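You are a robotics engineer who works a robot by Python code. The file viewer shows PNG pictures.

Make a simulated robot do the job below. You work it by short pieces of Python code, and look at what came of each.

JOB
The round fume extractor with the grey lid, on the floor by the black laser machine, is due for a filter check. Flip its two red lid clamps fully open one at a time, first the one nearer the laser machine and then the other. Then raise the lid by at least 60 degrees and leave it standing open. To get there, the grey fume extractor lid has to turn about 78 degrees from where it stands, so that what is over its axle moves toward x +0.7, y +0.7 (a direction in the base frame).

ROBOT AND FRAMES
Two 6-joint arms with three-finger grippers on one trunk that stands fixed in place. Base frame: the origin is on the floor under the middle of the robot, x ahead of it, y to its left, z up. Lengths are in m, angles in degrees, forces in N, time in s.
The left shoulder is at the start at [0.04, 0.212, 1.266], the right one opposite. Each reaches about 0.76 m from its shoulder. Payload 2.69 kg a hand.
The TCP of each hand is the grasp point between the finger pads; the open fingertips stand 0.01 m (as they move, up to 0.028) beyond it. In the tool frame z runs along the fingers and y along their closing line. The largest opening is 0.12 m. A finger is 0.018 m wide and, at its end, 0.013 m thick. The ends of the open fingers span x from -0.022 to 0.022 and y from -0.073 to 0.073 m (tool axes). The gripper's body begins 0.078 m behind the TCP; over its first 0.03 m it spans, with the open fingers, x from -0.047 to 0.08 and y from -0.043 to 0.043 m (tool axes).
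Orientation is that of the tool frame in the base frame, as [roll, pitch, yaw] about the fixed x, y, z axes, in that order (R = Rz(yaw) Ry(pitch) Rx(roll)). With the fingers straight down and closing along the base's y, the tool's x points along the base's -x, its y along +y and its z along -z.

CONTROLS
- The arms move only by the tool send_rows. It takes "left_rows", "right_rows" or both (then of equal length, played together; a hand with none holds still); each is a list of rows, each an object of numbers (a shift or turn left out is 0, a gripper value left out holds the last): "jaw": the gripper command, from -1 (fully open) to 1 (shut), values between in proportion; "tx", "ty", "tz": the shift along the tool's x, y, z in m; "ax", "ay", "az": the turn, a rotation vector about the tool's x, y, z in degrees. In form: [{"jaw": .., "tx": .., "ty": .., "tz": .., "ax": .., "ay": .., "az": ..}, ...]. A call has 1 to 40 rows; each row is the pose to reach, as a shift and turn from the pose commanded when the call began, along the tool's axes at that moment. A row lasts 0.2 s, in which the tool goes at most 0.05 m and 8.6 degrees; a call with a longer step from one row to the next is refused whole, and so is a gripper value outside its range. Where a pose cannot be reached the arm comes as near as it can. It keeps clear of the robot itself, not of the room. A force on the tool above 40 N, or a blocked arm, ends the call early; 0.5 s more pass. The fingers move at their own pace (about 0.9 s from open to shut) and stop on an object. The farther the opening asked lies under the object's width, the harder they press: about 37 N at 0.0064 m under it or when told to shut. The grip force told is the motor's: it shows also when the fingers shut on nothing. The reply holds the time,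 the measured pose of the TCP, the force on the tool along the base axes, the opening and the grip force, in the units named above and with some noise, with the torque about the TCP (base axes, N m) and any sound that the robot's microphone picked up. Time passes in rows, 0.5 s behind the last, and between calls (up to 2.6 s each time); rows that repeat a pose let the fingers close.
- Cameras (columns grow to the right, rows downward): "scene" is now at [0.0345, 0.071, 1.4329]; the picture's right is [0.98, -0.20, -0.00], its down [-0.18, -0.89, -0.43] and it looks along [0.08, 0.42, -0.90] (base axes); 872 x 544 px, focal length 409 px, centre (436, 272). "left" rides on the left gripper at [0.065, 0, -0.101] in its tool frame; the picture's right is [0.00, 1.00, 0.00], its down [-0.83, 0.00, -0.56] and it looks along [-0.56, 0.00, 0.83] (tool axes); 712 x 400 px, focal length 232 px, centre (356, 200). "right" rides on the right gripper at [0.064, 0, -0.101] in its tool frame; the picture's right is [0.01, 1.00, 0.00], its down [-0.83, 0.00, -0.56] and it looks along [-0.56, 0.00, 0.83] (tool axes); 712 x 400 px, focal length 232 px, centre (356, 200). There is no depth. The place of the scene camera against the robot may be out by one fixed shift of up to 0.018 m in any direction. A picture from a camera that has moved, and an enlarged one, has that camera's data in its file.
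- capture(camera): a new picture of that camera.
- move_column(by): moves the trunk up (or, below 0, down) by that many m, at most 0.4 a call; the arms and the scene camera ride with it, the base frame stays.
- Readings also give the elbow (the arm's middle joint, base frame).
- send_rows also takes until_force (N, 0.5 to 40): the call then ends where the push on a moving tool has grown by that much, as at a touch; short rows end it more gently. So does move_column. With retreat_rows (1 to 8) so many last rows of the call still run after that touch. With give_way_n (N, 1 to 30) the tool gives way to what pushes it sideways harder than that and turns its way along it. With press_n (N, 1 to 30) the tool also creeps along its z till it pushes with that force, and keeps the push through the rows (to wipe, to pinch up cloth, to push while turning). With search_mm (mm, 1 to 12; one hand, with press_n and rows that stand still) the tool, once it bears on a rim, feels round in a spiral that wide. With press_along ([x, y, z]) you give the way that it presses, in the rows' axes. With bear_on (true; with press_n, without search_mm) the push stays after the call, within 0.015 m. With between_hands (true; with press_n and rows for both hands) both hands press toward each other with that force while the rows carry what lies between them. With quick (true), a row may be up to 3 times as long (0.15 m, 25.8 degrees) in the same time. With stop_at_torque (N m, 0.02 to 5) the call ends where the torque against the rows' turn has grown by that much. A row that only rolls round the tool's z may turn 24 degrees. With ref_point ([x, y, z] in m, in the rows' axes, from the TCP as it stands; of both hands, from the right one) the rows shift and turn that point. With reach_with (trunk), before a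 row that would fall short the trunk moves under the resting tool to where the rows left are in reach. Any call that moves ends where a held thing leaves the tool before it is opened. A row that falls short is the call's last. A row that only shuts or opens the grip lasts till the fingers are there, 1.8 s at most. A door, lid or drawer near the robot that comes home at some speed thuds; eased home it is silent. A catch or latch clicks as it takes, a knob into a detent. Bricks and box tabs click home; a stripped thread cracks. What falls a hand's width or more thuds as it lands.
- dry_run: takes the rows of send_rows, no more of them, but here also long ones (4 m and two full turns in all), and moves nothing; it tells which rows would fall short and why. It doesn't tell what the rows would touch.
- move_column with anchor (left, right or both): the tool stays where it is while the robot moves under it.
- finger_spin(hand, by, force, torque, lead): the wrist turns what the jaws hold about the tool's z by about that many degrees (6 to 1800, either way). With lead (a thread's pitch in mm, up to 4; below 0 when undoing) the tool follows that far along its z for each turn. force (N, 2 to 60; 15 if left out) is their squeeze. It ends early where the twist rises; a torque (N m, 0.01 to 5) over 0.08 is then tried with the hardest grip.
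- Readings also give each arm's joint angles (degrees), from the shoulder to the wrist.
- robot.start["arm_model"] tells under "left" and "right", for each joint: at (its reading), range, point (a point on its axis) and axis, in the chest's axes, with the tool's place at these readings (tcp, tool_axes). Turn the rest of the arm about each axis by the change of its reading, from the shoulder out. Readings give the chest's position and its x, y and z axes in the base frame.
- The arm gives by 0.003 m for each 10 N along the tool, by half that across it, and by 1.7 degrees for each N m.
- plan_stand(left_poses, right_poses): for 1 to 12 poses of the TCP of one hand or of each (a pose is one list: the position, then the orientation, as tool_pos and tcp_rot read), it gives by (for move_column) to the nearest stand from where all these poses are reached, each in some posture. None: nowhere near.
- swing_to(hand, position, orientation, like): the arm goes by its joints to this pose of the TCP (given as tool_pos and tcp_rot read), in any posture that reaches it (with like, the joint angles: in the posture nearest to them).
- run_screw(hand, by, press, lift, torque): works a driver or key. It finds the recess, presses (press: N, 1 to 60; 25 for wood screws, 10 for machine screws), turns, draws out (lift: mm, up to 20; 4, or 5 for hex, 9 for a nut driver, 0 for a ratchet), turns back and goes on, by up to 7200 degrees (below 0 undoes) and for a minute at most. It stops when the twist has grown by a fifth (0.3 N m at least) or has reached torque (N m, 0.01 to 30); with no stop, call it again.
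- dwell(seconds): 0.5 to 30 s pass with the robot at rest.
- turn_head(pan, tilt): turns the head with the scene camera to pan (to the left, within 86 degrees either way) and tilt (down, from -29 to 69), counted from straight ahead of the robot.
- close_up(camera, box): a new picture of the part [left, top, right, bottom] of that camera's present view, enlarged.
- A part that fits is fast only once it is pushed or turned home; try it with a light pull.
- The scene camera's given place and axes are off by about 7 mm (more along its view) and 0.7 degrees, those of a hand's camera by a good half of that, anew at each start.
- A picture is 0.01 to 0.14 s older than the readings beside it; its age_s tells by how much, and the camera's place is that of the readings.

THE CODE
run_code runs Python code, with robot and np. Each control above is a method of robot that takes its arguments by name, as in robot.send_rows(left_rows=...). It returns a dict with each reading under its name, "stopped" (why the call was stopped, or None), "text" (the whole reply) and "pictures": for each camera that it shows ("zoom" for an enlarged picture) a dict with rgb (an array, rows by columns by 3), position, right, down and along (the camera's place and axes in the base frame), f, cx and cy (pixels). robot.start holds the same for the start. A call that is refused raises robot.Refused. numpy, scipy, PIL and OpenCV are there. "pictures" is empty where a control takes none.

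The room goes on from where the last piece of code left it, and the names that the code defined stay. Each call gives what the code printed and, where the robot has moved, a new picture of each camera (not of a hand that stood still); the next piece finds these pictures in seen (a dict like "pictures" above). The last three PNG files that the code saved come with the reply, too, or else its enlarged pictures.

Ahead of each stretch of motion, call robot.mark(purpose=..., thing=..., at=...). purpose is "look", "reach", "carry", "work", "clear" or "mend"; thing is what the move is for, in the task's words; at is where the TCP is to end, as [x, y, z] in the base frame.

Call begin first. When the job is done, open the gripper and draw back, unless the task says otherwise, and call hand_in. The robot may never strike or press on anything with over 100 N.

Request:
begin()

```text
The code runs in /workdir/runs/start0.
time_s: 0.0
left_tool_pos: [0.2736, 0.3299, 0.9068]
left_tcp_rot: [179.9, 0.1, 180.0]
left_contact_force: [-0.1, 0.2, -0.3]
left_torque: [0.03, -0.02, 0.04]
left_gripper_width: 0.12
left_grasp_force: 0.1
left_joint angles: [-2.0, 42.3, 0.0, 126.0, 47.4, -114.0, 25.7]
left_elbow: [0.0603, 0.4089, 1.0505]
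right_tool_pos: [0.4274, -0.3543, 0.9094]
right_tcp_rot: [180.0, 0.0, -179.9]
right_contact_force: [0.0, 0.1, 0.3]
right_torque: [0.03, 0.03, 0.03]
right_gripper_width: 0.1198
right_grasp_force: 0.1
right_joint angles: [31.3, 24.1, 0.0, 83.4, 22.7, -115.2, -3.0]
right_elbow: [0.2029, -0.3297, 1.0526]
trunk travel left (down, up): [-0.393, 0.104]
chest position: [-0.0004, 0.0006, 1.2674]
chest axes: [[1.0, 0.0, -0.0002], [0.0, 1.0, 0.0], [0.0002, 0.0, 1.0]]
head pan, tilt: [78.7, 64.6]
at 0 s; pictures: scene, right, left
```

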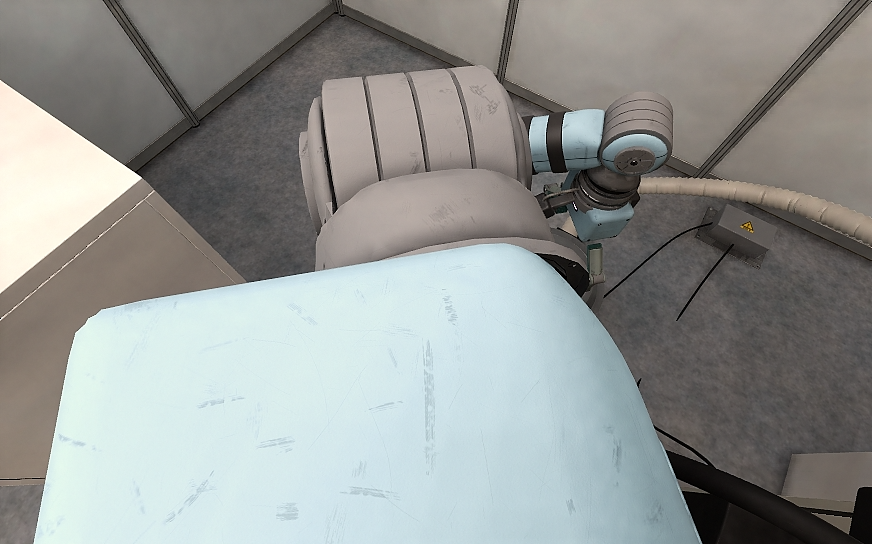

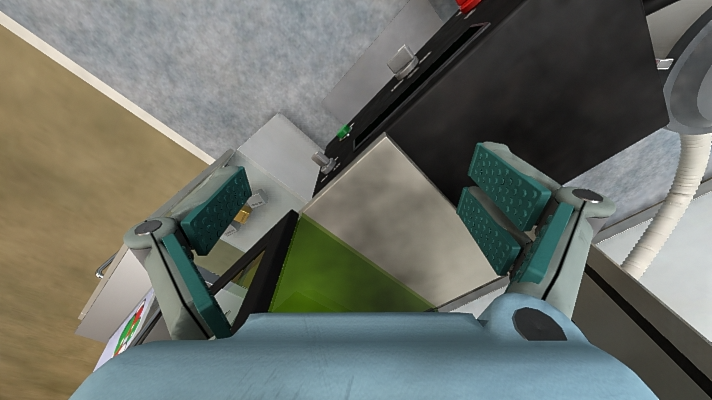

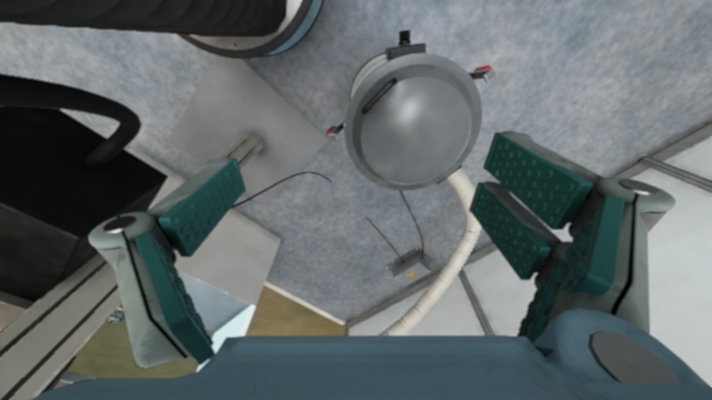

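```python
s=robot.start
print(s.keys())
for k,v in s['pictures'].items():
    print(k,{a:(b if a!='rgb' else b.shape) for a,b in v.items()})
print(s['arm_model'])
r=robot.close_up(camera='left',box=[300,10,520,210])
print(r['text'])
print({a:(b if a!='rgb' else b.shape) for a,b in r['pictures']['zoom'].items()})
```

```text
dict_keys(['stopped', 'text', 'time_s', 'left_tool_pos', 'left_tcp_rot', 'left_contact_force', 'left_torque', 'left_gripper_width', 'left_grasp_force', 'left_joint angles', 'left_elbow', 'right_tool_pos', 'right_tcp_rot', 'right_contact_force', 'right_torque', 'right_gripper_width', 'right_grasp_force', 'right_joint angles', 'right_elbow', 'trunk travel left (down, up)', 'chest position', 'chest axes', 'head pan, tilt', 'pictures', 'arm_model'])
scene {'position': array([0.0345, 0.071 , 1.4329]), 'right': array([ 9.805e-01, -1.966e-01, -1.000e-04]), 'down': array([-0.1777, -0.886 , -0.4282]), 'along': array([ 0.084 ,  0.4199, -0.9037]), 'f': 408.9, 'cx': 436.0, 'cy': 272.0, 'age_s': 0.019, 'rgb': (544, 872, 3)}
right {'position': array([ 0.364 , -0.3556,  1.0113]), 'right': array([-0.0041,  1.    , -0.0017]), 'down': array([0.8308, 0.0044, 0.5565]), 'along': array([ 0.5565,  0.0009, -0.8309]), 'f': 231.6, 'cx': 356.0, 'cy': 200.0, 'age_s': 0.05, 'rgb': (400, 712, 3)}
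left {'position': array([0.2073, 0.3302, 1.0095]), 'right': array([ 0.0058,  1.    , -0.001 ]), 'down': array([ 0.8315, -0.0043,  0.5555]), 'along': array([ 0.5555, -0.004 , -0.8315]), 'f': 231.6, 'cx': 356.0, 'cy': 200.0, 'age_s': 0.034, 'rgb': (400, 712, 3)}
{'left': {'at': [-1.95, 42.28, 0.0, 126.01, 47.4, -114.04, 25.66], 'range': [[-66.0, 170.0], [-23.0, 147.0], [0.0, 0.0], [2.0, 144.0], [-164.0, 164.0], [-115.0, 115.0], [-172.0, 172.0]], 'point': [[0.0398, 0.1473, 0.0001], [0.0398, 0.212, 0.0001], [0.0376, 0.2712, -0.0649], [0.0602, 0.4092, -0.2176], [0.1388, 0.3941, -0.2036], [0.2725, 0.3298, -0.1374], [0.2725, 0.3298, -0.1924]], 'axis': [[0.0, -1.0, 0.0], [0.9994, 0.0, -0.0339], [0.0, 0.0, 0.0], [-0.0228, -0.7399, -0.6724], [-0.8232, 0.3955, -0.4073], [-0.433, -0.9014, -0.0002], [-0.0001, -0.0002, 1.0]], 'slides': [False, False, False, False, False, False, False], 'tcp': [0.2725, 0.3299, -0.3578], 'tool_axes': [[-1.0, 0.0, -0.0001], [0.0, 1.0, 0.0002], [0.0001, 0.0002, -1.0]]}, 'right': {'at': [31.26, 24.1, 0.0, 83.41, 22.69, -115.17, -3.0], 'range': [[-66.0, 170.0], [-23.0, 147.0], [0.0, 0.0], [2.0, 144.0], [-164.0, 164.0], [-115.0, 115.0], [-172.0, 172.0]], 'point': [[0.0398, -0.1474, 0.0001], [0.0398, -0.2121, 0.0001], [0.0815, -0.248, -0.0685], [0.2024, -0.3318, -0.2142], [0.2818, -0.3466, -0.2048], [0.4285, -0.3542, -0.1356], [0.4286, -0.3543, -0.1906]], 'axis': [[0.0, -1.0, 0.0], [-0.8548, 0.0, -0.519], [0.0, 0.0, 0.0], [-0.2119, -0.9128, 0.349], [0.9035, -0.0469, 0.426], [-0.0519, -0.9987, 0.0001], [0.0008, -0.0001, -1.0]], 'slides': [False, False, False, False, False, False, False], 'tcp': [0.4287, -0.3543, -0.356], 'tool_axes': [[-1.0, -0.0004, -0.0008], [-0.0004, 1.0, -0.0001], [0.0008, -0.0001, -1.0]]}}
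2.00 times; it has an f, cx and cy of its own
{'position': array([0.2073, 0.3302, 1.0095]), 'right': array([ 0.0058,  1.    , -0.001 ]), 'down': array([ 0.8315, -0.0043,  0.5555]), 'along': array([ 0.5555, -0.004 , -0.8315]), 'f': 463.3, 'cx': 248.0, 'cy': 380.0, 'age_s': 0.034, 'rgb': (400, 712, 3)}
at 0 s; pictures: 002_zoom.png
```

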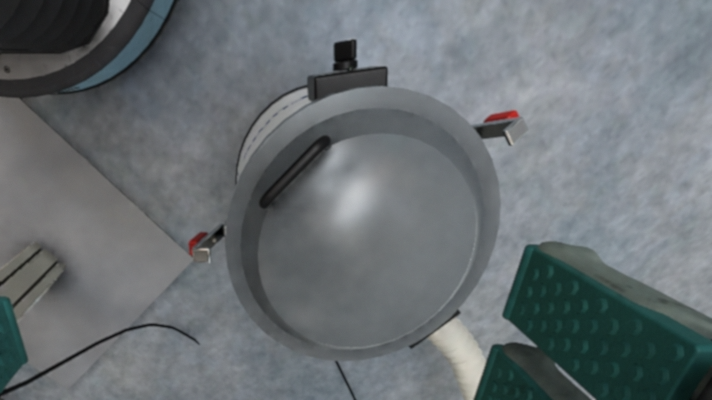

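```python
robot.mark(purpose='look',thing='fume extractor',at=list(s['left_tool_pos']))
r=robot.turn_head(pan=32,tilt=60)
print(r['text'])
P0={k:v for k,v in s['pictures'].items()}
```

```text
time_s: 1.5
left_tool_pos: [0.2736, 0.3299, 0.9068]
left_tcp_rot: [179.9, 0.1, 180.0]
left_contact_force: [-0.2, 0.2, -0.6]
left_torque: [0.0, 0.0, 0.04]
left_gripper_width: 0.12
left_grasp_force: 0.0
left_joint angles: [-2.0, 42.3, 0.0, 126.0, 47.4, -114.0, 25.7]
left_elbow: [0.0603, 0.4089, 1.0505]
right_tool_pos: [0.4274, -0.3543, 0.9094]
right_tcp_rot: [180.0, 0.0, -179.9]
right_contact_force: [-0.4, 0.1, -0.2]
right_torque: [0.0, -0.01, -0.02]
right_gripper_width: 0.1198
right_grasp_force: 0.1
right_joint angles: [31.3, 24.1, 0.0, 83.4, 22.7, -115.2, -3.0]
right_elbow: [0.2029, -0.3297, 1.0526]
trunk travel left (down, up): [-0.393, 0.104]
chest position: [-0.0004, 0.0006, 1.2674]
chest axes: [[1.0, 0.0, -0.0002], [0.0, 1.0, -0.0001], [0.0002, 0.0001, 1.0]]
head pan, tilt: [32.1, 59.9]
at 2 s; pictures: scene
```

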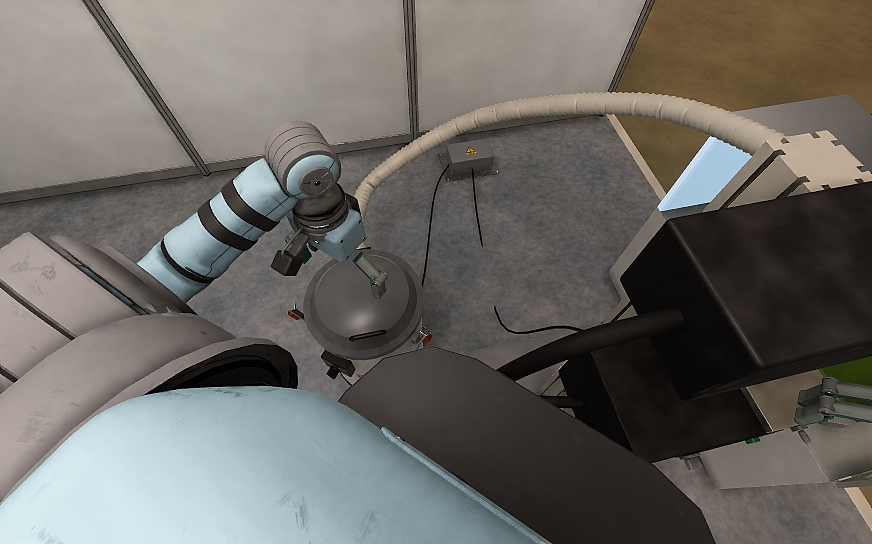

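```python
from PIL import Image
import cv2
S1=seen['scene']
def info(p): return {a:(np.round(b,4) if a!='rgb' else b.shape) for a,b in p.items()}
print(info(S1))
def zoom(cam,box):
    return robot.close_up(camera=cam,box=box)['pictures']['zoom']
Z1=zoom('scene',[265,235,465,395])
Z2=zoom('scene',[390,310,460,360])
Z3=zoom('scene',[265,290,335,340])
print(info(Z1),info(Z2),info(Z3))
```

```text
{'position': array([0.0879, 0.0424, 1.4391]), 'right': array([ 0.5309, -0.8475,  0.    ]), 'down': array([-0.7336, -0.4595, -0.5008]), 'along': array([ 0.4244,  0.2659, -0.8656]), 'f': np.float64(408.9), 'cx': np.float64(436.0), 'cy': np.float64(272.0), 'age_s': np.float64(0.019), 'rgb': (544, 872, 3)}
{'position': array([0.0879, 0.0424, 1.4391]), 'right': array([ 0.5309, -0.8475,  0.    ]), 'down': array([-0.7336, -0.4595, -0.5008]), 'along': array([ 0.4244,  0.2659, -0.8656]), 'f': np.float64(1390.2), 'cx': np.float64(677.4), 'cy': np.float64(125.8), 'age_s': np.float64(0.019), 'rgb': (544, 872, 3)} {'position': array([0.0879, 0.0424, 1.4391]), 'right': array([ 0.5309, -0.8475,  0.    ]), 'down': array([-0.7336, -0.4595, -0.5008]), 'along': array([ 0.4244,  0.2659, -0.8656]), 'f': np.float64(4448.5), 'cx': np.float64(555.7), 'cy': np.float64(-413.4), 'age_s': np.float64(0.019), 'rgb': (544, 872, 3)} {'position': array([0.0879, 0.0424, 1.4391]), 'right': array([ 0.5309, -0.8475,  0.    ]), 'down': array([-0.7336, -0.4595, -0.5008]), 'along': array([ 0.4244,  0.2659, -0.8656]), 'f': np.float64(4448.5), 'cx': np.float64(1915.7), 'cy': np.float64(-195.8), 'age_s': np.float64(0.019), 'rgb': (544, 872, 3)}
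at 2 s; pictures: 005_zoom.png, 006_zoom.png, 007_zoom.png
```

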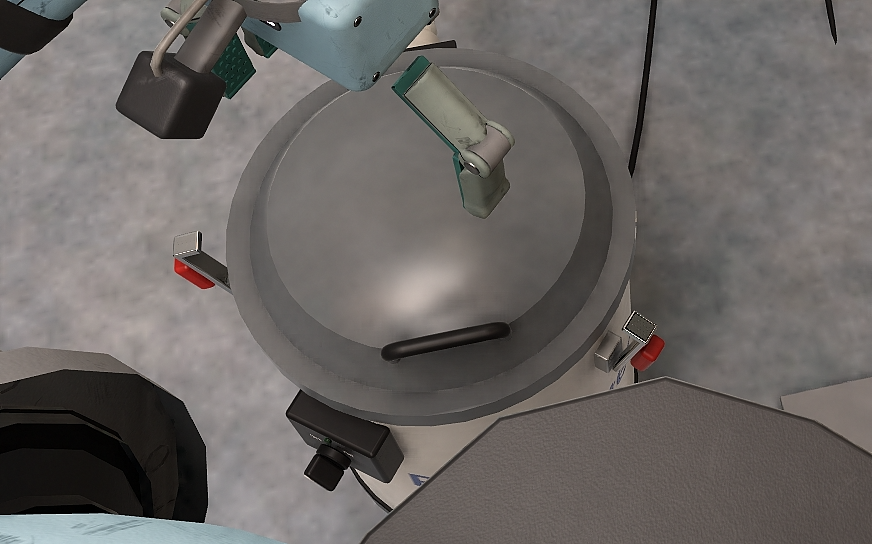

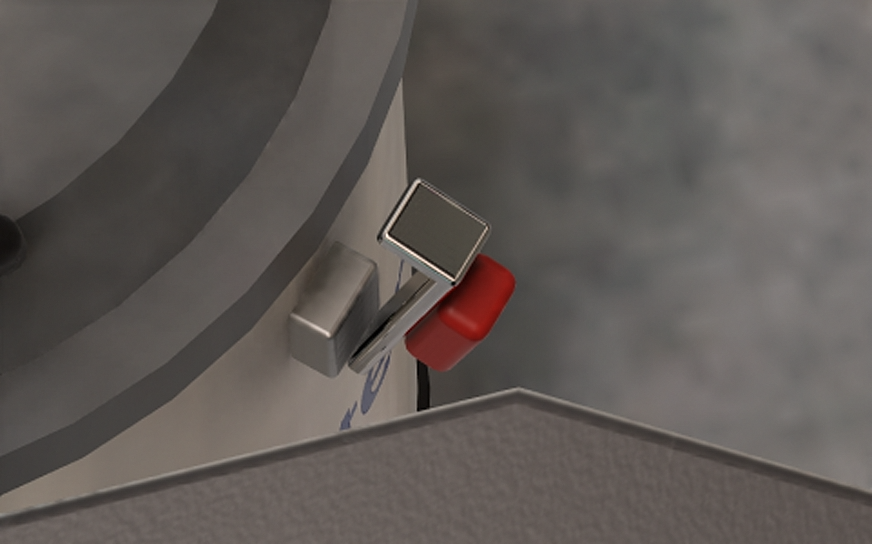

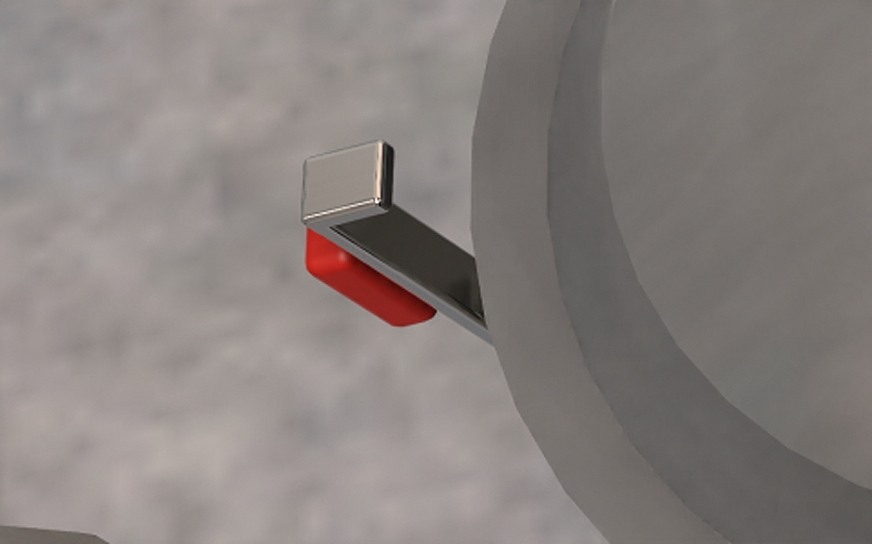

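```python
L2=zoom('left',[305,113,365,153])
L3=zoom('left',[455,53,515,93])
R1=zoom('right',[630,20,712,110])
print(info(L2),info(L3),info(R1))
```

```text
{'position': array([0.2073, 0.3302, 1.0094]), 'right': array([ 0.0058,  1.    , -0.001 ]), 'down': array([ 0.8315, -0.0043,  0.5555]), 'along': array([ 0.5555, -0.004 , -0.8315]), 'f': np.float64(2316.4), 'cx': np.float64(566.0), 'cy': np.float64(870.0), 'age_s': np.float64(0.034), 'rgb': (400, 712, 3)} {'position': array([0.2073, 0.3302, 1.0094]), 'right': array([ 0.0058,  1.    , -0.001 ]), 'down': array([ 0.8315, -0.0043,  0.5555]), 'along': array([ 0.5555, -0.004 , -0.8315]), 'f': np.float64(2316.4), 'cx': np.float64(-934.0), 'cy': np.float64(1470.0), 'age_s': np.float64(0.034), 'rgb': (400, 712, 3)} {'position': array([ 0.364 , -0.3556,  1.0113]), 'right': array([-0.0041,  1.    , -0.0017]), 'down': array([0.8309, 0.0044, 0.5565]), 'along': array([ 0.5565,  0.0009, -0.8309]), 'f': np.float64(1029.5), 'cx': np.float64(-870.2), 'cy': np.float64(800.0), 'age_s': np.float64(0.05), 'rgb': (400, 712, 3)}
at 2 s; pictures: 008_zoom.png, 009_zoom.png, 010_zoom.png
```

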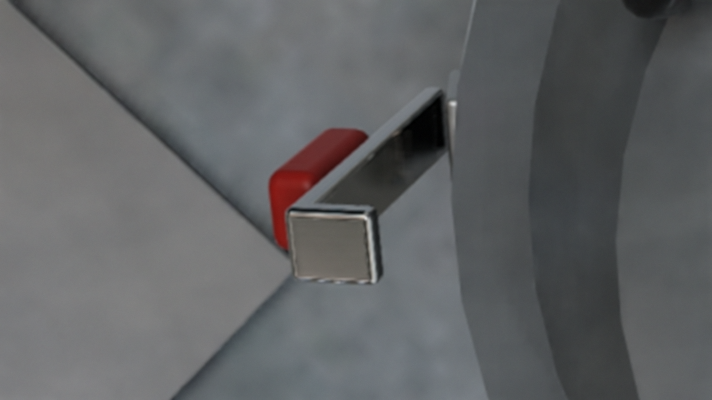

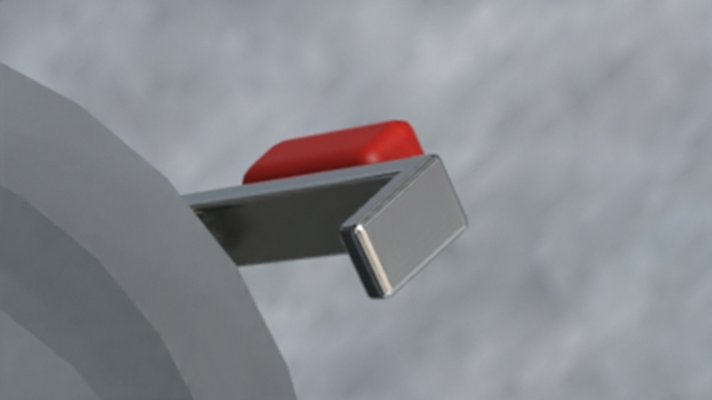

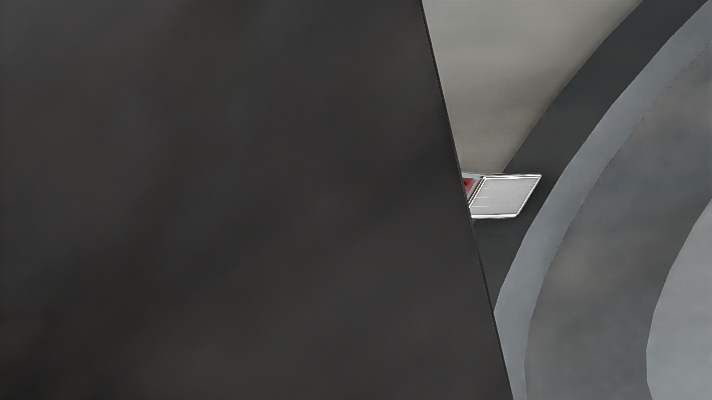

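```python
np.set_printoptions(precision=4,suppress=True)
def ray(p,uv):
    d=np.array(p['along'])+np.array(p['right'])*(uv[0]-p['cx'])/p['f']+np.array(p['down'])*(uv[1]-p['cy'])/p['f']
    return np.array(p['position']),d/np.linalg.norm(d)
def tri(*obs):
    A=np.zeros((3,3));b=np.zeros(3);rs=[]
    for p,uv in obs:
        o,d=ray(p,uv);M=np.eye(3)-np.outer(d,d);A+=M;b+=M@o;rs.append((o,M))
    x=np.linalg.solve(A,b)
    return x,np.array([np.linalg.norm(M@(x-o)) for o,M in rs])
def proj(p,x):
    d=np.array(x)-p['position'];z=d@p['along']
    return np.array([p['cx']+p['f']*(d@p['right'])/z,p['cy']+p['f']*(d@p['down'])/z])
def onz(p,uv,z):
    o,d=ray(p,uv);return o+d*(z-o[2])/d[2]
L1=r0=None
L1=zoom('left',[300,10,520,210])
print('A')
for a,b,c in [((418,180),(378,282),(517,216)),((491,226),(294,277),(465,216)),((455,285),(288,209),(483,175)),((380,236),(372,209),(541,175))]:
    print(tri((Z2,a),(L2,b)),tri((Z2,a),(L2,b),(R1,c)))
print('A base',tri((Z2,(355,370)),(L2,(432,88))))
print('B')
for a,b in [((303,158),(468,222)),((385,141),(385,295)),((384,207),(350,228)),((303,222),(433,155))]:
    print(tri((Z3,a),(L3,b)))
print('handle',tri((Z1,(390,351)),(L1,(326,141))),tri((Z1,(502,329)),(L1,(265,203))))
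print('knob',tri((Z1,(323,470)),(L1,(345,50))))
print('hinge',tri((Z1,(456,42)),(L1,(412,347))))
```

```text
A
(array([0.4065, 0.2832, 0.4634]), array([0.0057, 0.0057])) (array([0.4039, 0.2827, 0.4673]), array([0.0068, 0.0046, 0.0023]))
(array([0.4058, 0.2627, 0.4624]), array([0.006, 0.006])) (array([0.4041, 0.2624, 0.4642]), array([0.0071, 0.005 , 0.0021]))
(array([0.3891, 0.2622, 0.4622]), array([0.006, 0.006])) (array([0.3881, 0.2619, 0.4617]), array([0.0071, 0.0049, 0.0023]))
(array([0.3884, 0.2826, 0.466 ]), array([0.0064, 0.0064])) (array([0.3873, 0.2824, 0.4664]), array([0.0073, 0.0055, 0.0018]))
A base (array([0.3851, 0.292 , 0.3721]), array([0.006, 0.006]))
B
(array([0.2514, 0.5567, 0.5777]), array([0.0038, 0.0038]))
(array([0.2641, 0.5494, 0.5706]), array([0.005, 0.005]))
(array([0.256 , 0.5504, 0.5504]), array([0.0049, 0.0049]))
(array([0.2433, 0.5574, 0.5591]), array([0.004, 0.004]))
handle (array([0.2701, 0.3999, 0.5229]), array([0.0078, 0.0078])) (array([0.3287, 0.3458, 0.5084]), array([0.007, 0.007]))
knob (array([0.1948, 0.4284, 0.411 ]), array([0.0058, 0.0058]))
hinge (array([0.5824, 0.5944, 0.358 ]), array([0.0029, 0.0029]))
at 2 s; pictures: 011_zoom.png
```

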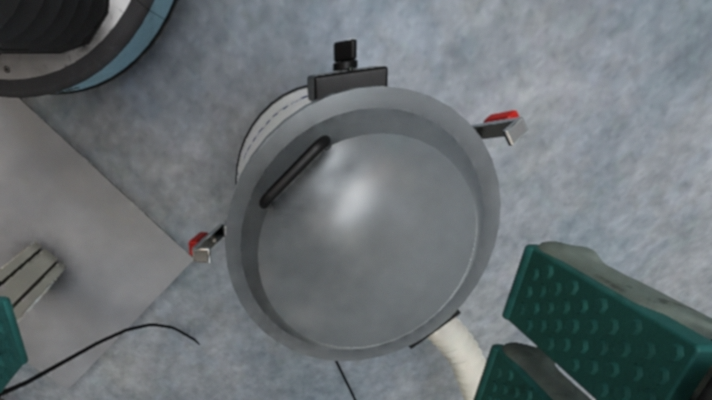

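```python
robot.mark(purpose='look',thing='black laser machine',at=list(s['left_tool_pos']))
r=robot.turn_head(pan=-25,tilt=52)
print(r['head pan, tilt'])
```

```text
[-25.0, 51.9]
at 3 s; pictures: scene
```

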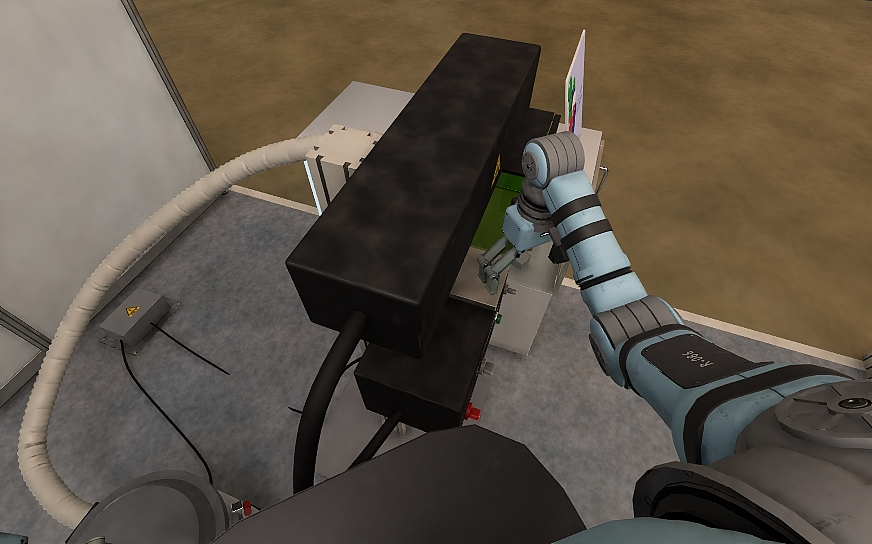

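```python
S2=seen['scene'];print(info(S2))
L0=P0['left'];R0=P0['right']
print('beam rear top left',tri((S1,(668,220)),(S2,(286,262))))
print('beam rear top right',tri((S1,(759,367)),(S2,(420,304))))
print('beam rear bot right',tri((S1,(684,401)),(S2,(420,358))))
print('beam rear bot left',tri((S1,(620,279)),(S2,(311,321))))
print('cable',tri((S1,(678,319)),(S2,(359,316))))
print('psu corner',tri((S2,(355,375)),(R0,(668,124))),tri((S2,(355,375)),(S1,(558,371))))
print('table corner',tri((S2,(496,308)),(R0,(386,134))))
print('green',tri((S2,(499,319)),(R0,(343,132))))
print('knob',tri((S2,(489,368)),(R0,(401,61))))
print('red',tri((S2,(473,412)),(R0,(468,2))))
for n,p in [('A',[0.39,0.25,0.44,180,0,180]),('A2',[0.39,0.19,0.37,180,0,180]),('B',[0.26,0.6,0.44,180,0,180]),('B2',[0.23,0.66,0.37,180,0,180]),('H',[0.3,0.38,0.49,180,0,225])]:
    print(n,robot.plan_stand(left_poses=[p])['text'])
```

```text
{'position': array([ 0.1031, -0.0385,  1.4511]), 'right': array([-0.422 , -0.9066,  0.0001]), 'down': array([-0.7137,  0.3322, -0.6166]), 'along': array([ 0.559 , -0.2603, -0.7872]), 'f': np.float64(408.9), 'cx': np.float64(436.0), 'cy': np.float64(272.0), 'age_s': np.float64(0.039), 'rgb': (544, 872, 3)}
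beam rear top left (array([ 0.3858, -0.0139,  1.1499]), array([0.0019, 0.0019]))
beam rear top right (array([ 0.2937, -0.1123,  1.1417]), array([0.0016, 0.0016]))
beam rear bot right (array([ 0.2854, -0.1062,  1.0521]), array([0.0026, 0.0026]))
beam rear bot left (array([ 0.382 , -0.0125,  1.0482]), array([0.0025, 0.0025]))
cable (array([ 0.3242, -0.0604,  1.1103]), array([0.0027, 0.0027]))
psu corner (array([ 0.4327, -0.0368,  0.7726]), array([0.0032, 0.0032])) (array([ 0.2915, -0.0193,  1.0099]), array([0.031, 0.031]))
table corner (array([ 0.4397, -0.3252,  0.7901]), array([0.0043, 0.0043]))
green (array([ 0.4792, -0.374 ,  0.6585]), array([0.0044, 0.0044]))
knob (array([ 0.3849, -0.2951,  0.6603]), array([0.0044, 0.0044]))
red (array([ 0.3227, -0.2224,  0.6521]), array([0.0019, 0.0019]))
A by: -0.3
A2 by: None
B by: None
B2 by: None
H by: -0.3
at 3 s; pictures: scene
```

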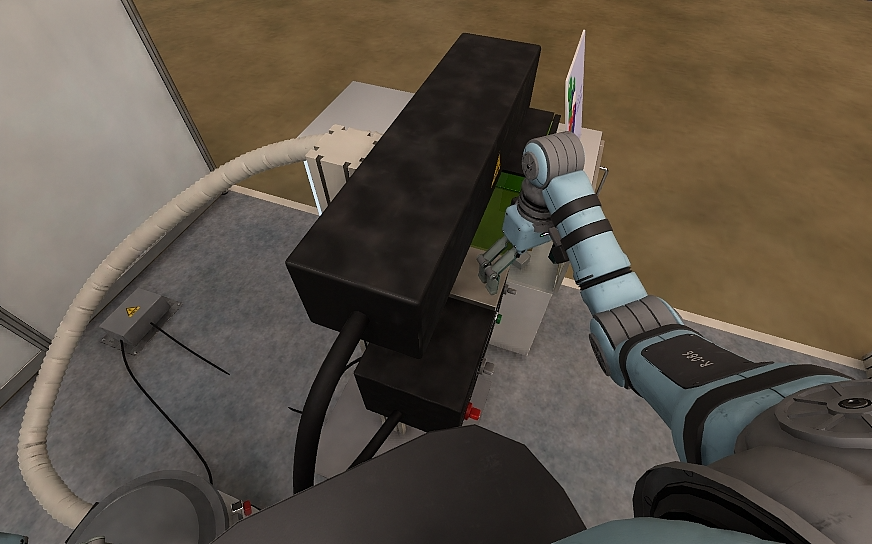

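```python
from scipy.spatial.transform import Rotation as Rot
from scipy.optimize import least_squares
AM=s['arm_model']
def fk(side,q,chest=np.zeros(3),full=False):
    m=AM[side];R=np.eye(3);t=np.zeros(3);pts=[]
    for i in range(7):
        p=np.array(m['point'][i]);a=np.array(m['axis'][i])
        pts.append(R@p+t+chest)
        if np.linalg.norm(a)<0.5: continue
        Ri=Rot.from_rotvec(a/np.linalg.norm(a)*np.radians(q[i]-m['at'][i])).as_matrix()
        t=t+R@(p-Ri@p);R=R@Ri
    P=R@np.array(m['tcp'])+t+chest;RR=R@np.array(m['tool_axes']).T
    return (P,RR,pts) if full else (P,RR)
IDX=[0,1,3,4,5,6]
def ik(side,P,R,chest,q0):
    rg=np.array(AM[side]['range'])[IDX]
    def mk(x):
        q=np.zeros(7);q[IDX]=x;return q
    def f(x):
        p,r=fk(side,mk(x),chest)
        return np.r_[(p-P)*1000,np.degrees(Rot.from_matrix(r@R.T).as_rotvec())*2]
    x0=np.clip(np.array(q0,float)[IDX],rg[:,0]+.01,rg[:,1]-.01)
    o=least_squares(f,x0,bounds=(rg[:,0],rg[:,1]),max_nfev=60)
    return mk(o.x),np.linalg.norm(o.fun)
def RPY(e): return Rot.from_euler('xyz',e,degrees=True).as_matrix()
def toRPY(R): return Rot.from_matrix(R).as_euler('xyz',degrees=True)
for e in [2,10,20,30,40,60]:
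    P,R,pts=fk('left',[0,0,0,e,0,0,0],full=True);print(e,np.linalg.norm(pts[5]-pts[1]))
# lid rim
rimL=[(226,235),(238,180),(270,130),(310,101),(380,86),(440,101),(480,138),(499,205),(488,265),(455,315),(400,352),(340,360),(280,338),(240,295)]
rimS=[(227,245),(240,180),(265,138),(300,102),(480,50),(540,68),(590,108),(625,160),(636,215),(625,275),(590,335),(540,382),(480,408),(410,417),(340,402),(280,362),(240,305)]
def circ(pts):
    pts=np.array(pts)[:,:2];A=np.c_[2*pts,np.ones(len(pts))];x=np.linalg.lstsq(A,(pts**2).sum(1),rcond=None)[0]
    r=np.sqrt(x[2]+x[0]**2+x[1]**2);return x[:2],r,np.std(np.linalg.norm(pts-x[:2],axis=1))
for z in [0.42,0.44,0.46,0.48,0.5]:
    print(z,circ([onz(L1,u,z) for u in rimL]),circ([onz(Z1,u,z) for u in rimS]))
def onplane(p,uv,p0,n):
    o,d=ray(p,uv);return o+d*((np.array(p0)-o)@n)/(d@n)
n=np.array([0.69,0.72,0])
for p,us in [(S1,[(640,327),(600,336),(560,349),(530,362),(505,375)]),(S2,[(345,345),(325,385),(310,430),(304,470),(303,490),(400,415),(350,468)]),(L0,[(0,90),(60,95),(110,108),(130,125),(115,145),(92,162)])]:
    print([list(np.round(onplane(p,u,[0.335,-0.062,1.1],n),3)) for u in us])
```

```text
2 0.5328554378705133
10 0.5347974143111062
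20 0.5335984436184089
30 0.5283803498466467
40 0.5191841054897313
60 0.4891775302102908
0.42 (array([0.3936, 0.4728]), np.float64(0.17257178774893273), np.float64(0.002855117055990017)) (array([0.4075, 0.4778]), np.float64(0.1655951884115694), np.float64(0.0012900606639699552))
0.44 (array([0.3873, 0.4679]), np.float64(0.16671594154096062), np.float64(0.002758234902749782)) (array([0.4012, 0.4693]), np.float64(0.16234535643410727), np.float64(0.0012647430177336746))
0.46 (array([0.3809, 0.4631]), np.float64(0.16086009533299073), np.float64(0.0026613527495095283)) (array([0.3949, 0.4608]), np.float64(0.15909552445664513), np.float64(0.0012394253714973923))
0.48 (array([0.3746, 0.4583]), np.float64(0.1550042491250174), np.float64(0.0025644705962692845)) (array([0.3887, 0.4522]), np.float64(0.15584569247918273), np.float64(0.0012141077252610971))
0.5 (array([0.3683, 0.4534]), np.float64(0.14914840291704584), np.float64(0.0024675884430290537)) (array([0.3824, 0.4437]), np.float64(0.15259586050172103), np.float64(0.0011887900790248083))
[[np.float64(0.313), np.float64(-0.041), np.float64(1.083)], [np.float64(0.283), np.float64(-0.012), np.float64(1.087)], [np.float64(0.257), np.float64(0.013), np.float64(1.077)], [np.float64(0.238), np.float64(0.031), np.float64(1.058)], [np.float64(0.223), np.float64(0.045), np.float64(1.032)]]
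[[np.float64(0.31), np.float64(-0.038), np.float64(1.098)], [np.float64(0.28), np.float64(-0.01), np.float64(1.095)], [np.float64(0.254), np.float64(0.015), np.float64(1.076)], [np.float64(0.235), np.float64(0.034), np.float64(1.043)], [np.float64(0.225), np.float64(0.043), np.float64(1.02)], [np.float64(0.36), np.float64(-0.086), np.float64(0.707)], [np.float64(0.262), np.float64(0.008), np.float64(0.889)]]
[[np.float64(0.237), np.float64(0.032), np.float64(0.798)], [np.float64(0.249), np.float64(0.021), np.float64(0.748)], [np.float64(0.276), np.float64(-0.006), np.float64(0.678)], [np.float64(0.314), np.float64(-0.042), np.float64(0.625)], [np.float64(0.342), np.float64(-0.069), np.float64(0.642)], [np.float64(0.356), np.float64(-0.082), np.float64(0.677)]]
at 3 s; pictures: none, as the robot has not moved
```

```python
for p,us in [(S1,[(430,347),(478,361),(560,408),(650,461),(703,505),(385,358),(345,393)]),(S2,[(480,425),(440,430),(400,445),(330,478),(250,515),(525,445)])]:
    for u in us:
        o,d=ray(p,u);print(u,[np.round(onz(p,u,z)[:2],3) for z in (1.3,1.2,1.1)])
def Rtool(zdir,ydir):
    z=np.array(zdir,float);z/=np.linalg.norm(z);y=np.array(ydir,float);y=y-z*(y@z);y/=np.linalg.norm(y);return np.c_[np.cross(y,z),y,z]
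def dirv(az,lean): # lean from straight down toward azimuth az
    a,l=np.radians([az,lean]);return np.array([np.sin(l)*np.cos(a),np.sin(l)*np.sin(a),-np.cos(l)])
for dz in (-0.3,-0.35,-0.39):
  sh=np.array([0.04,0.212,1.267+dz])
  for n_,p in [('A',[0.39,0.28,0.48]),('A2',[0.39,0.22,0.38]),('A3',[0.39,0.26,0.34]),('B',[0.27,0.6,0.48]),('B2',[0.23,0.64,0.38]),('B3',[0.25,0.62,0.34]),('H',[0.3,0.38,0.49]),('H2',[0.5,0.57,0.72])]:
    p=np.array(p);az=np.degrees(np.arctan2(*(p-sh)[[1,0]]))
    print(dz,n_,round(az),[round(np.linalg.norm(p-0.2204*dirv(az,l)-sh),3) for l in (0,10,20,30,45,60,75,90)])
```

```text
(430, 347) [array([0.129, 0.071]), array([0.158, 0.091]), array([0.188, 0.111])]
(478, 361) [array([0.133, 0.054]), array([0.166, 0.062]), array([0.199, 0.07 ])]
(560, 408) [array([0.134, 0.023]), array([0.167, 0.009]), array([ 0.2  , -0.005])]
(650, 461) [array([ 0.134, -0.007]), array([ 0.167, -0.043]), array([ 0.2  , -0.078])]
(703, 505) [array([ 0.131, -0.024]), array([ 0.161, -0.072]), array([ 0.192, -0.119])]
(385, 358) [array([0.117, 0.082]), array([0.138, 0.11 ]), array([0.159, 0.138])]
(345, 393) [array([0.1  , 0.086]), array([0.109, 0.118]), array([0.118, 0.149])]
(480, 425) [array([ 0.14 , -0.073]), array([ 0.164, -0.096]), array([ 0.188, -0.119])]
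(440, 430) [array([ 0.144, -0.059]), array([ 0.171, -0.073]), array([ 0.199, -0.087])]
(400, 445) [array([ 0.146, -0.044]), array([ 0.174, -0.048]), array([ 0.202, -0.052])]
(330, 478) [array([ 0.146, -0.019]), array([ 0.174, -0.006]), array([0.202, 0.007])]
(250, 515) [array([0.146, 0.007]), array([0.174, 0.038]), array([0.203, 0.068])]
(525, 445) [array([ 0.127, -0.084]), array([ 0.143, -0.114]), array([ 0.158, -0.145])]
-0.3 A 11 [np.float64(0.445), np.float64(0.417), np.float64(0.397), np.float64(0.385), np.float64(0.387), np.float64(0.412), np.float64(0.453), np.float64(0.506)]
-0.3 A2 1 [np.float64(0.507), np.float64(0.484), np.float64(0.469), np.float64(0.463), np.float64(0.473), np.float64(0.503), np.float64(0.547), np.float64(0.601)]
-0.3 A3 8 [np.float64(0.539), np.float64(0.517), np.float64(0.504), np.float64(0.499), np.float64(0.511), np.float64(0.542), np.float64(0.587), np.float64(0.641)]
-0.3 B 59 [np.float64(0.524), np.float64(0.493), np.float64(0.468), np.float64(0.452), np.float64(0.444), np.float64(0.458), np.float64(0.492), np.float64(0.539)]
-0.3 B2 66 [np.float64(0.595), np.float64(0.567), np.float64(0.547), np.float64(0.534), np.float64(0.532), np.float64(0.552), np.float64(0.588), np.float64(0.637)]
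-0.3 B3 63 [np.float64(0.613), np.float64(0.587), np.float64(0.569), np.float64(0.558), np.float64(0.56), np.float64(0.582), np.float64(0.621), np.float64(0.671)]
-0.3 H 33 [np.float64(0.402), np.float64(0.376), np.float64(0.357), np.float64(0.349), np.float64(0.356), np.float64(0.386), np.float64(0.431), np.float64(0.485)]
-0.3 H2 38 [np.float64(0.583), np.float64(0.545), np.float64(0.509), np.float64(0.476), np.float64(0.437), np.float64(0.415), np.float64(0.416), np.float64(0.439)]
-0.35 A 11 [np.float64(0.417), np.float64(0.387), np.float64(0.363), np.float64(0.348), np.float64(0.345), np.float64(0.366), np.float64(0.406), np.float64(0.458)]
-0.35 A2 1 [np.float64(0.472), np.float64(0.447), np.float64(0.429), np.float64(0.421), np.float64(0.428), np.float64(0.456), np.float64(0.499), np.float64(0.552)]
-0.35 A3 8 [np.float64(0.502), np.float64(0.478), np.float64(0.463), np.float64(0.456), np.float64(0.465), np.float64(0.494), np.float64(0.539), np.float64(0.592)]
-0.35 B 59 [np.float64(0.5), np.float64(0.468), np.float64(0.44), np.float64(0.42), np.float64(0.408), np.float64(0.418), np.float64(0.448), np.float64(0.494)]
-0.35 B2 66 [np.float64(0.565), np.float64(0.536), np.float64(0.513), np.float64(0.498), np.float64(0.493), np.float64(0.509), np.float64(0.544), np.float64(0.591)]
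-0.35 B3 63 [np.float64(0.581), np.float64(0.554), np.float64(0.533), np.float64(0.52), np.float64(0.519), np.float64(0.538), np.float64(0.575), np.float64(0.624)]
-0.35 H 33 [np.float64(0.372), np.float64(0.343), np.float64(0.321), np.float64(0.309), np.float64(0.312), np.float64(0.338), np.float64(0.382), np.float64(0.436)]
-0.35 H2 38 [np.float64(0.583), np.float64(0.545), np.float64(0.508), np.float64(0.473), np.float64(0.429), np.float64(0.402), np.float64(0.396), np.float64(0.413)]
-0.39 A 11 [np.float64(0.398), np.float64(0.366), np.float64(0.339), np.float64(0.321), np.float64(0.314), np.float64(0.331), np.float64(0.369), np.float64(0.42)]
-0.39 A2 1 [np.float64(0.446), np.float64(0.419), np.float64(0.399), np.float64(0.389), np.float64(0.393), np.float64(0.418), np.float64(0.461), np.float64(0.514)]
-0.39 A3 8 [np.float64(0.474), np.float64(0.449), np.float64(0.431), np.float64(0.423), np.float64(0.429), np.float64(0.457), np.float64(0.5), np.float64(0.553)]
-0.39 B 59 [np.float64(0.484), np.float64(0.45), np.float64(0.421), np.float64(0.398), np.float64(0.381), np.float64(0.387), np.float64(0.415), np.float64(0.459)]
-0.39 B2 66 [np.float64(0.544), np.float64(0.513), np.float64(0.488), np.float64(0.471), np.float64(0.463), np.float64(0.476), np.float64(0.509), np.float64(0.555)]
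-0.39 B3 63 [np.float64(0.557), np.float64(0.528), np.float64(0.506), np.float64(0.491), np.float64(0.487), np.float64(0.504), np.float64(0.539), np.float64(0.588)]
-0.39 H 33 [np.float64(0.352), np.float64(0.32), np.float64(0.295), np.float64(0.28), np.float64(0.278), np.float64(0.301), np.float64(0.344), np.float64(0.397)]
-0.39 H2 38 [np.float64(0.586), np.float64(0.548), np.float64(0.51), np.float64(0.474), np.float64(0.427), np.float64(0.395), np.float64(0.383), np.float64(0.395)]
at 3 s; pictures: none, as the robot has not moved
```

```python
from scipy.spatial.transform import Slerp
ST=r
def pose(side,st=None):
    st=st or ST;return np.array(st[side+'_tool_pos']),RPY(st[side+'_tcp_rot'])
def torows(side,poses,jaws=None,base=None):
    P0_,R0_=base or pose(side);rows=[]
    for i,(P,R) in enumerate(poses):
        t=R0_.T@(np.array(P)-P0_);a=np.degrees(Rot.from_matrix(R0_.T@R).as_rotvec())
        d=dict(tx=t[0],ty=t[1],tz=t[2],ax=a[0],ay=a[1],az=a[2]);d={k:float(v) for k,v in d.items()}
        if jaws is not None:
            j=jaws[i] if hasattr(jaws,'__len__') else jaws
            if j is not None:d['jaw']=float(j)
        rows.append(d)
    return rows
def line(a,b,n,ease=True):
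    sl=Slerp([0,1],Rot.from_matrix([a[1],b[1]]));out=[]
    for i in range(1,n+1):
        u=i/n
        if ease:u=0.5*u+0.5*(3*u*u-2*u**3)
        u=min(u,1);out.append((np.array(a[0])*(1-u)+np.array(b[0])*u,sl(u).as_matrix()))
    return out
def brief(st,side='left'):
    print('stopped:',st['stopped'])
    for k in ['_tool_pos','_tcp_rot','_contact_force','_torque','_gripper_width','_grasp_force','_joint angles','_elbow']: print(side+k,st[side+k])
    print('chest',st['chest position'],st['trunk travel left (down, up)'])
Rr=Rtool(dirv(68,35),[-np.sin(np.radians(68)),np.cos(np.radians(68)),0])
pr=line(pose('right'),(np.array([0.25,-0.45,0.96]),Rr),13)
pl=line(pose('left'),(np.array([0.39,0.285,0.915]),Rtool(dirv(0,3),[0,1,0])),13)
print(robot.dry_run(left_rows=torows('left',pl),right_rows=torows('right',pr))['text'])
ch=np.array(ST['chest position'])
for side,pp in (('right',pr),('left',pl)):
    q=ST[side+'_joint angles']
    for P,R in pp[::3]:
        q,e=ik(side,P,R,ch,q);print(side,np.round(q),round(e,1),fk(side,q,ch,True)[2][3])
for z in (0.95,0.75,0.55): print(proj(S2,[0.25,-0.45,z]),proj(R0,[0.33,-0.45,z]))
```

```text
left hand would fall short: row 2, 3, 4, 5, 6, 7, 8, 9, 10, 11, 12, 13 (row 2: joint 5 at its end (1 is at the shoulder); short by 0.005 m and 0.0 degrees; the last pose is in reach with the trunk moved by 0.05 m; with reach_with the robot looks for a place from which the rows are in reach)
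right hand would fall short: row 8, 9, 10, 11, 12, 13 (row 8: the arm can't take that pose from this posture; short by 0.011 m and 4.0 degrees; the last pose is in reach with the trunk moved by 0.1 m; with reach_with the robot looks for a place from which the rows are in reach)
right [  28.   27.    0.   87.   27. -114.   -4.] 0.0 [ 0.1881 -0.3444  1.0508]
right [  15.   43.    0.   99.   51. -104.   -9.] 0.0 [ 0.1228 -0.4125  1.0691]
right [-13.  76.   0. 104.  87. -65. -27.] 0.0 [ 0.0501 -0.4958  1.1913]
right [-30.  90.   0.  87. 127. -61. -78.] 20.1 [ 0.0635 -0.5047  1.2538]
right [ -36.   90.    0.   74.  143.  -72. -110.] 24.7 [ 0.062  -0.5047  1.2513]
left [  -1.   40.    0.  125.   45. -115.   24.] 0.4 [0.0648 0.4011 1.0428]
left [   3.   36.    0.  122.   43. -115.   21.] 5.5 [0.0808 0.3862 1.0334]
left [   8.   31.    0.  117.   38. -115.   17.] 10.6 [0.1035 0.3639 1.0232]
left [  13.   26.    0.  112.   33. -115.   12.] 13.7 [0.1279 0.3389 1.0167]
left [  17.   21.    0.  108.   28. -115.    9.] 14.4 [0.1464 0.3198 1.015 ]
[653.8833 319.2409] [-326.9891 -255.363 ]
[607.5872 377.2436] [246.3232  -3.505 ]
[577.5142 414.921 ] [296.5714  18.5692]
at 3 s; pictures: scene
```

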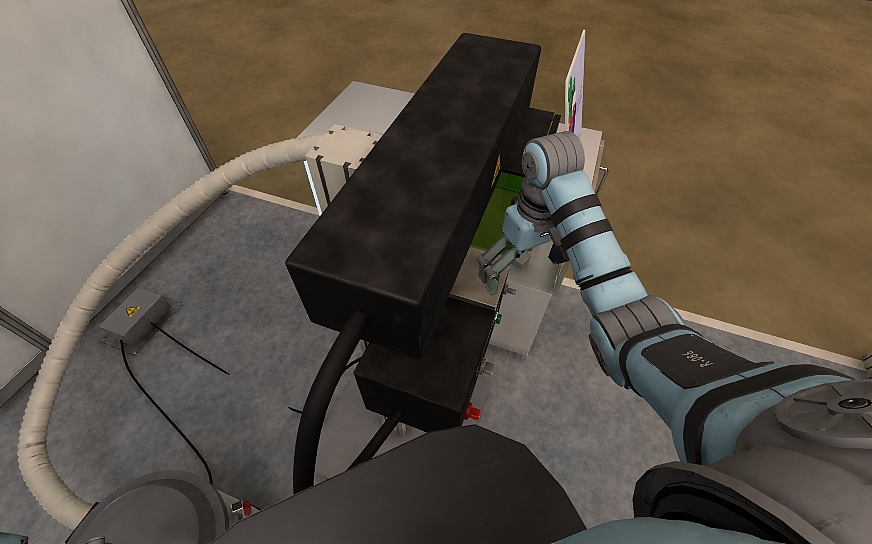

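```python
def cam_of(P,R):
    return dict(position=P+R@np.array([0.065,0,-0.101]),right=R@np.array([0,1.,0]),down=R@np.array([-0.8315,0,-0.5555]),along=R@np.array([-0.5555,0,0.8315]),f=231.6,cx=356,cy=200)
def Raz(az,lean): return Rtool(dirv(az,lean),[-np.sin(np.radians(az)),np.cos(np.radians(az)),0])
for P in ([0.27,-0.43,0.92],[0.28,-0.43,0.96],[0.26,-0.40,0.9]):
  for az in (40,50):
    for lean in (40,50,60):
        P=np.array(P);R=Raz(az,lean);q=ST['right_joint angles'];em=0
        for p_,r_ in line(pose('right'),(P,R),6):
            q,e=ik('right',p_,r_,ch,q);em=max(em,e)
        print(P,az,lean,np.round(q),round(em,1),np.round(fk('right',q,ch,True)[2][3],2),np.round(proj(cam_of(P,R),[0.2,0.05,1.13])))
for lean in (8,12,16,20):
    print(lean,ik('left',np.array([0.39,0.285,0.915]),Raz(0,lean),ch,ST['left_joint angles']))
```

```text
[ 0.27 -0.43  0.92] 40 40 [ -49.   87.    0.   81.  164.  -48. -108.] 32.2 [ 0.05 -0.5   1.24] [668. 405.]
[ 0.27 -0.43  0.92] 40 50 [ -43.   78.    0.   77.  164.  -54. -115.] 27.1 [ 0.02 -0.5   1.21] [629. 355.]
[ 0.27 -0.43  0.92] 40 60 [ -38.   70.    0.   71.  164.  -61. -120.] 23.8 [ 0.   -0.49  1.17] [602. 314.]
[ 0.27 -0.43  0.92] 50 40 [ -50.   90.    0.   81.  164.  -50. -115.] 22.2 [ 0.06 -0.5   1.24] [582. 381.]
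[ 0.27 -0.43  0.92] 50 50 [ -45.   81.    0.   77.  164.  -55. -120.] 16.8 [ 0.03 -0.5   1.22] [557. 334.]
[ 0.27 -0.43  0.92] 50 60 [ -39.   73.    0.   72.  164.  -62. -124.] 11.9 [ 0.01 -0.49  1.18] [540. 295.]
[ 0.28 -0.43  0.96] 40 40 [ -42.   90.    0.   77.  160.  -59. -101.] 43.4 [ 0.06 -0.5   1.25] [669. 372.]
[ 0.28 -0.43  0.96] 40 50 [ -40.   82.    0.   74.  164.  -63. -110.] 38.5 [ 0.04 -0.5   1.22] [635. 329.]
[ 0.28 -0.43  0.96] 40 60 [ -34.   74.    0.   69.  164.  -69. -115.] 34.3 [ 0.02 -0.49  1.19] [613. 293.]
[ 0.28 -0.43  0.96] 50 40 [ -40.   90.    0.   78.  155.  -61. -103.] 32.6 [ 0.06 -0.5   1.25] [584. 354.]
[ 0.28 -0.43  0.96] 50 50 [ -41.   85.    0.   74.  164.  -64. -115.] 27.0 [ 0.04 -0.5   1.23] [562. 312.]
[ 0.28 -0.43  0.96] 50 60 [ -36.   77.    0.   70.  164.  -69. -119.] 22.0 [ 0.02 -0.5   1.2 ] [548. 276.]
[ 0.26 -0.4   0.9 ] 40 40 [ -52.   86.    0.   90.  164.  -36. -110.] 29.6 [ 0.04 -0.5   1.23] [663. 430.]
[ 0.26 -0.4   0.9 ] 40 50 [ -47.   76.    0.   86.  164.  -44. -117.] 24.9 [ 0.01 -0.5   1.2 ] [620. 374.]
[ 0.26 -0.4   0.9 ] 40 60 [ -42.   68.    0.   79.  164.  -53. -123.] 20.9 [-0.01 -0.48  1.17] [591. 330.]
[ 0.26 -0.4   0.9 ] 50 40 [ -53.   88.    0.   89.  164.  -39. -116.] 20.2 [ 0.05 -0.5   1.24] [578. 402.]
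[ 0.26 -0.4   0.9 ] 50 50 [ -48.   79.    0.   85.  164.  -46. -122.] 14.1 [ 0.02 -0.5   1.21] [550. 351.]
[ 0.26 -0.4   0.9 ] 50 60 [ -43.   71.    0.   80.  164.  -54. -126.] 9.5 [-0.01 -0.49  1.18] [532. 309.]
8 (array([  15.9928,   20.0916,    0.    ,  111.2284,   23.9788, -115.    ,
          8.6897]), np.float64(6.601199933418212))
12 (array([  15.138 ,   18.9472,    0.    ,  113.3224,   21.0319, -115.    ,
          8.1842]), np.float64(0.2523941383607417))
16 (array([  12.1282,   20.0608,    0.    ,  116.5228,   21.5086, -110.9931,
          9.4453]), np.float64(2.3001154480993343e-13))
20 (array([   8.9082,   21.2548,    0.    ,  119.4308,   21.7697, -106.3804,
         10.7023]), np.float64(2.3177442315626037e-13))
at 3 s; pictures: none, as the robot has not moved
```

```python
pr=line(pose('right'),(np.array([0.25,-0.42,0.905]),Raz(0,0)),8)
pl=line(pose('left'),(np.array([0.385,0.28,0.92]),Raz(0,17)),8)
d=robot.dry_run(left_rows=torows('left',pl),right_rows=torows('right',pr));print(d['text'])
if 'fall short' not in d['text']:
    robot.mark(purpose='reach',thing='red lid clamp nearer the laser machine',at=[0.385,0.28,0.92])
    ST=robot.send_rows(left_rows=torows('left',pl),right_rows=torows('right',pr))
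    ST=robot.turn_head(pan=28,tilt=58)
    brief(ST);brief(ST,'right')
```

```text
right hand would fall short: row 2 (row 2: joint 5 at its end (1 is at the shoulder); short by 0.023 m and 0.0 degrees; another posture of the arm reaches the last pose; with reach_with the robot looks for a place from which the rows are in reach)
at 3 s; pictures: scene
```

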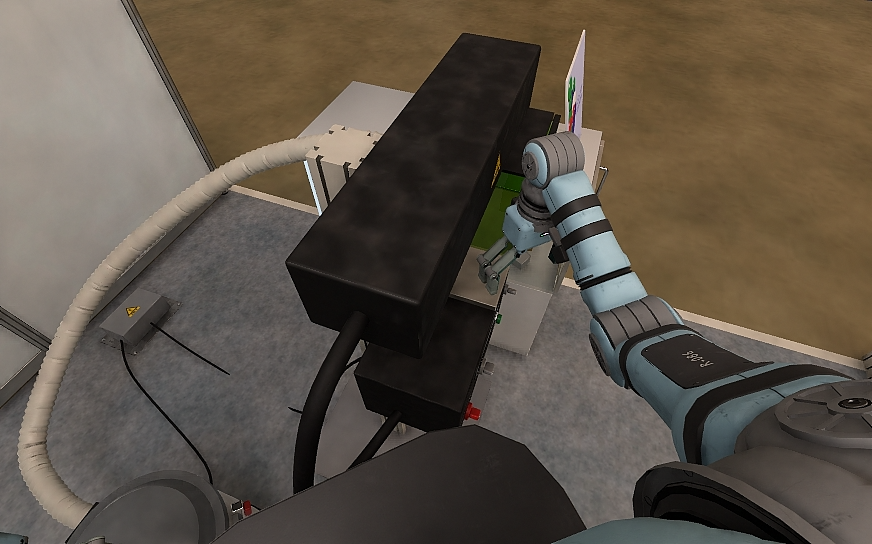

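```python
pr=line(pose('right'),(np.array([0.26,-0.43,0.895]),Raz(0,8)),8)
d=robot.dry_run(left_rows=torows('left',pl),right_rows=torows('right',pr));print(d['text'])
if 'fall short' not in d['text']:
    robot.mark(purpose='reach',thing='red lid clamp nearer the laser machine',at=[0.385,0.28,0.92])
    ST=robot.send_rows(left_rows=torows('left',pl),right_rows=torows('right',pr))
    ST=robot.turn_head(pan=28,tilt=58)
    brief(ST);brief(ST,'right')
```

```text
right hand would fall short: row 8 (row 8: the arm can't take that pose from this posture; short by 0.013 m and 1.0 degrees; the last pose is in reach with the trunk moved by 0.05 m; with reach_with the robot looks for a place from which the rows are in reach)
at 3 s; pictures: scene
```

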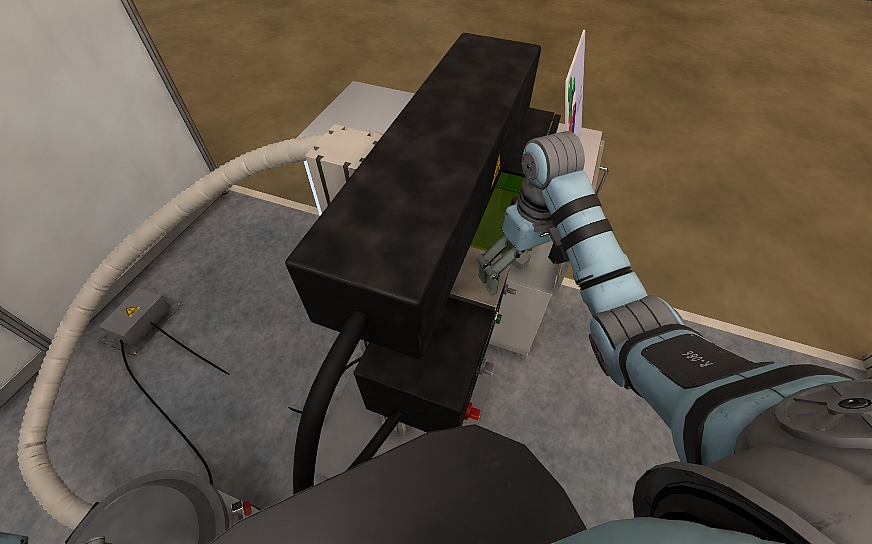

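```python
ok=False
for P,ln in [([0.28,-0.42,0.89],5),([0.27,-0.41,0.885],3),([0.29,-0.43,0.885],4),([0.26,-0.40,0.88],0)]:
    pr=line(pose('right'),(np.array(P),Raz(0,ln)),8)
    d=robot.dry_run(left_rows=torows('left',pl),right_rows=torows('right',pr));print(P,ln,d['text'],ik('right',*pr[-1],ch,ST['right_joint angles']))
    if 'fall short' not in d['text']: ok=True;break
if ok:
    robot.mark(purpose='reach',thing='red lid clamp nearer the laser machine',at=[0.385,0.28,0.92])
    ST=robot.send_rows(left_rows=torows('left',pl),right_rows=torows('right',pr))
    ST=robot.turn_head(pan=28,tilt=58)
    brief(ST);brief(ST,'right')
```

```text
[0.28, -0.42, 0.89] 5 every row is in reach (array([-17.3301,  67.8386,   0.    , 113.0855,  61.2559, -77.7269,
        21.8118]), np.float64(4.025829829829188e-13))
stopped: None
left_tool_pos [0.3836, 0.2803, 0.9214]
left_tcp_rot [180.0, 17.0, -179.9]
left_contact_force [-0.4, -0.2, -0.2]
left_torque [0.02, 0.01, 0.0]
left_gripper_width 0.12
left_grasp_force 0.2
left_joint angles [11.1, 20.1, 0.0, 120.1, 21.7, -112.4, 10.9]
left_elbow [0.1206, 0.3119, 1.0001]
chest [-0.0004, 0.0004, 1.2674] [-0.393, 0.104]
stopped: None
right_tool_pos [0.2807, -0.4211, 0.891]
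right_tcp_rot [-179.8, 4.9, 179.9]
right_contact_force [1.2, 0.8, -0.2]
right_torque [0.02, 0.0, -0.03]
right_gripper_width 0.1198
right_grasp_force 0.1
right_joint angles [-17.0, 68.2, 0.0, 113.2, 61.5, -78.2, 22.2]
right_elbow [0.0351, -0.4833, 1.1543]
chest [-0.0004, 0.0004, 1.2674] [-0.393, 0.104]
at 7 s; pictures: scene, right, left
```

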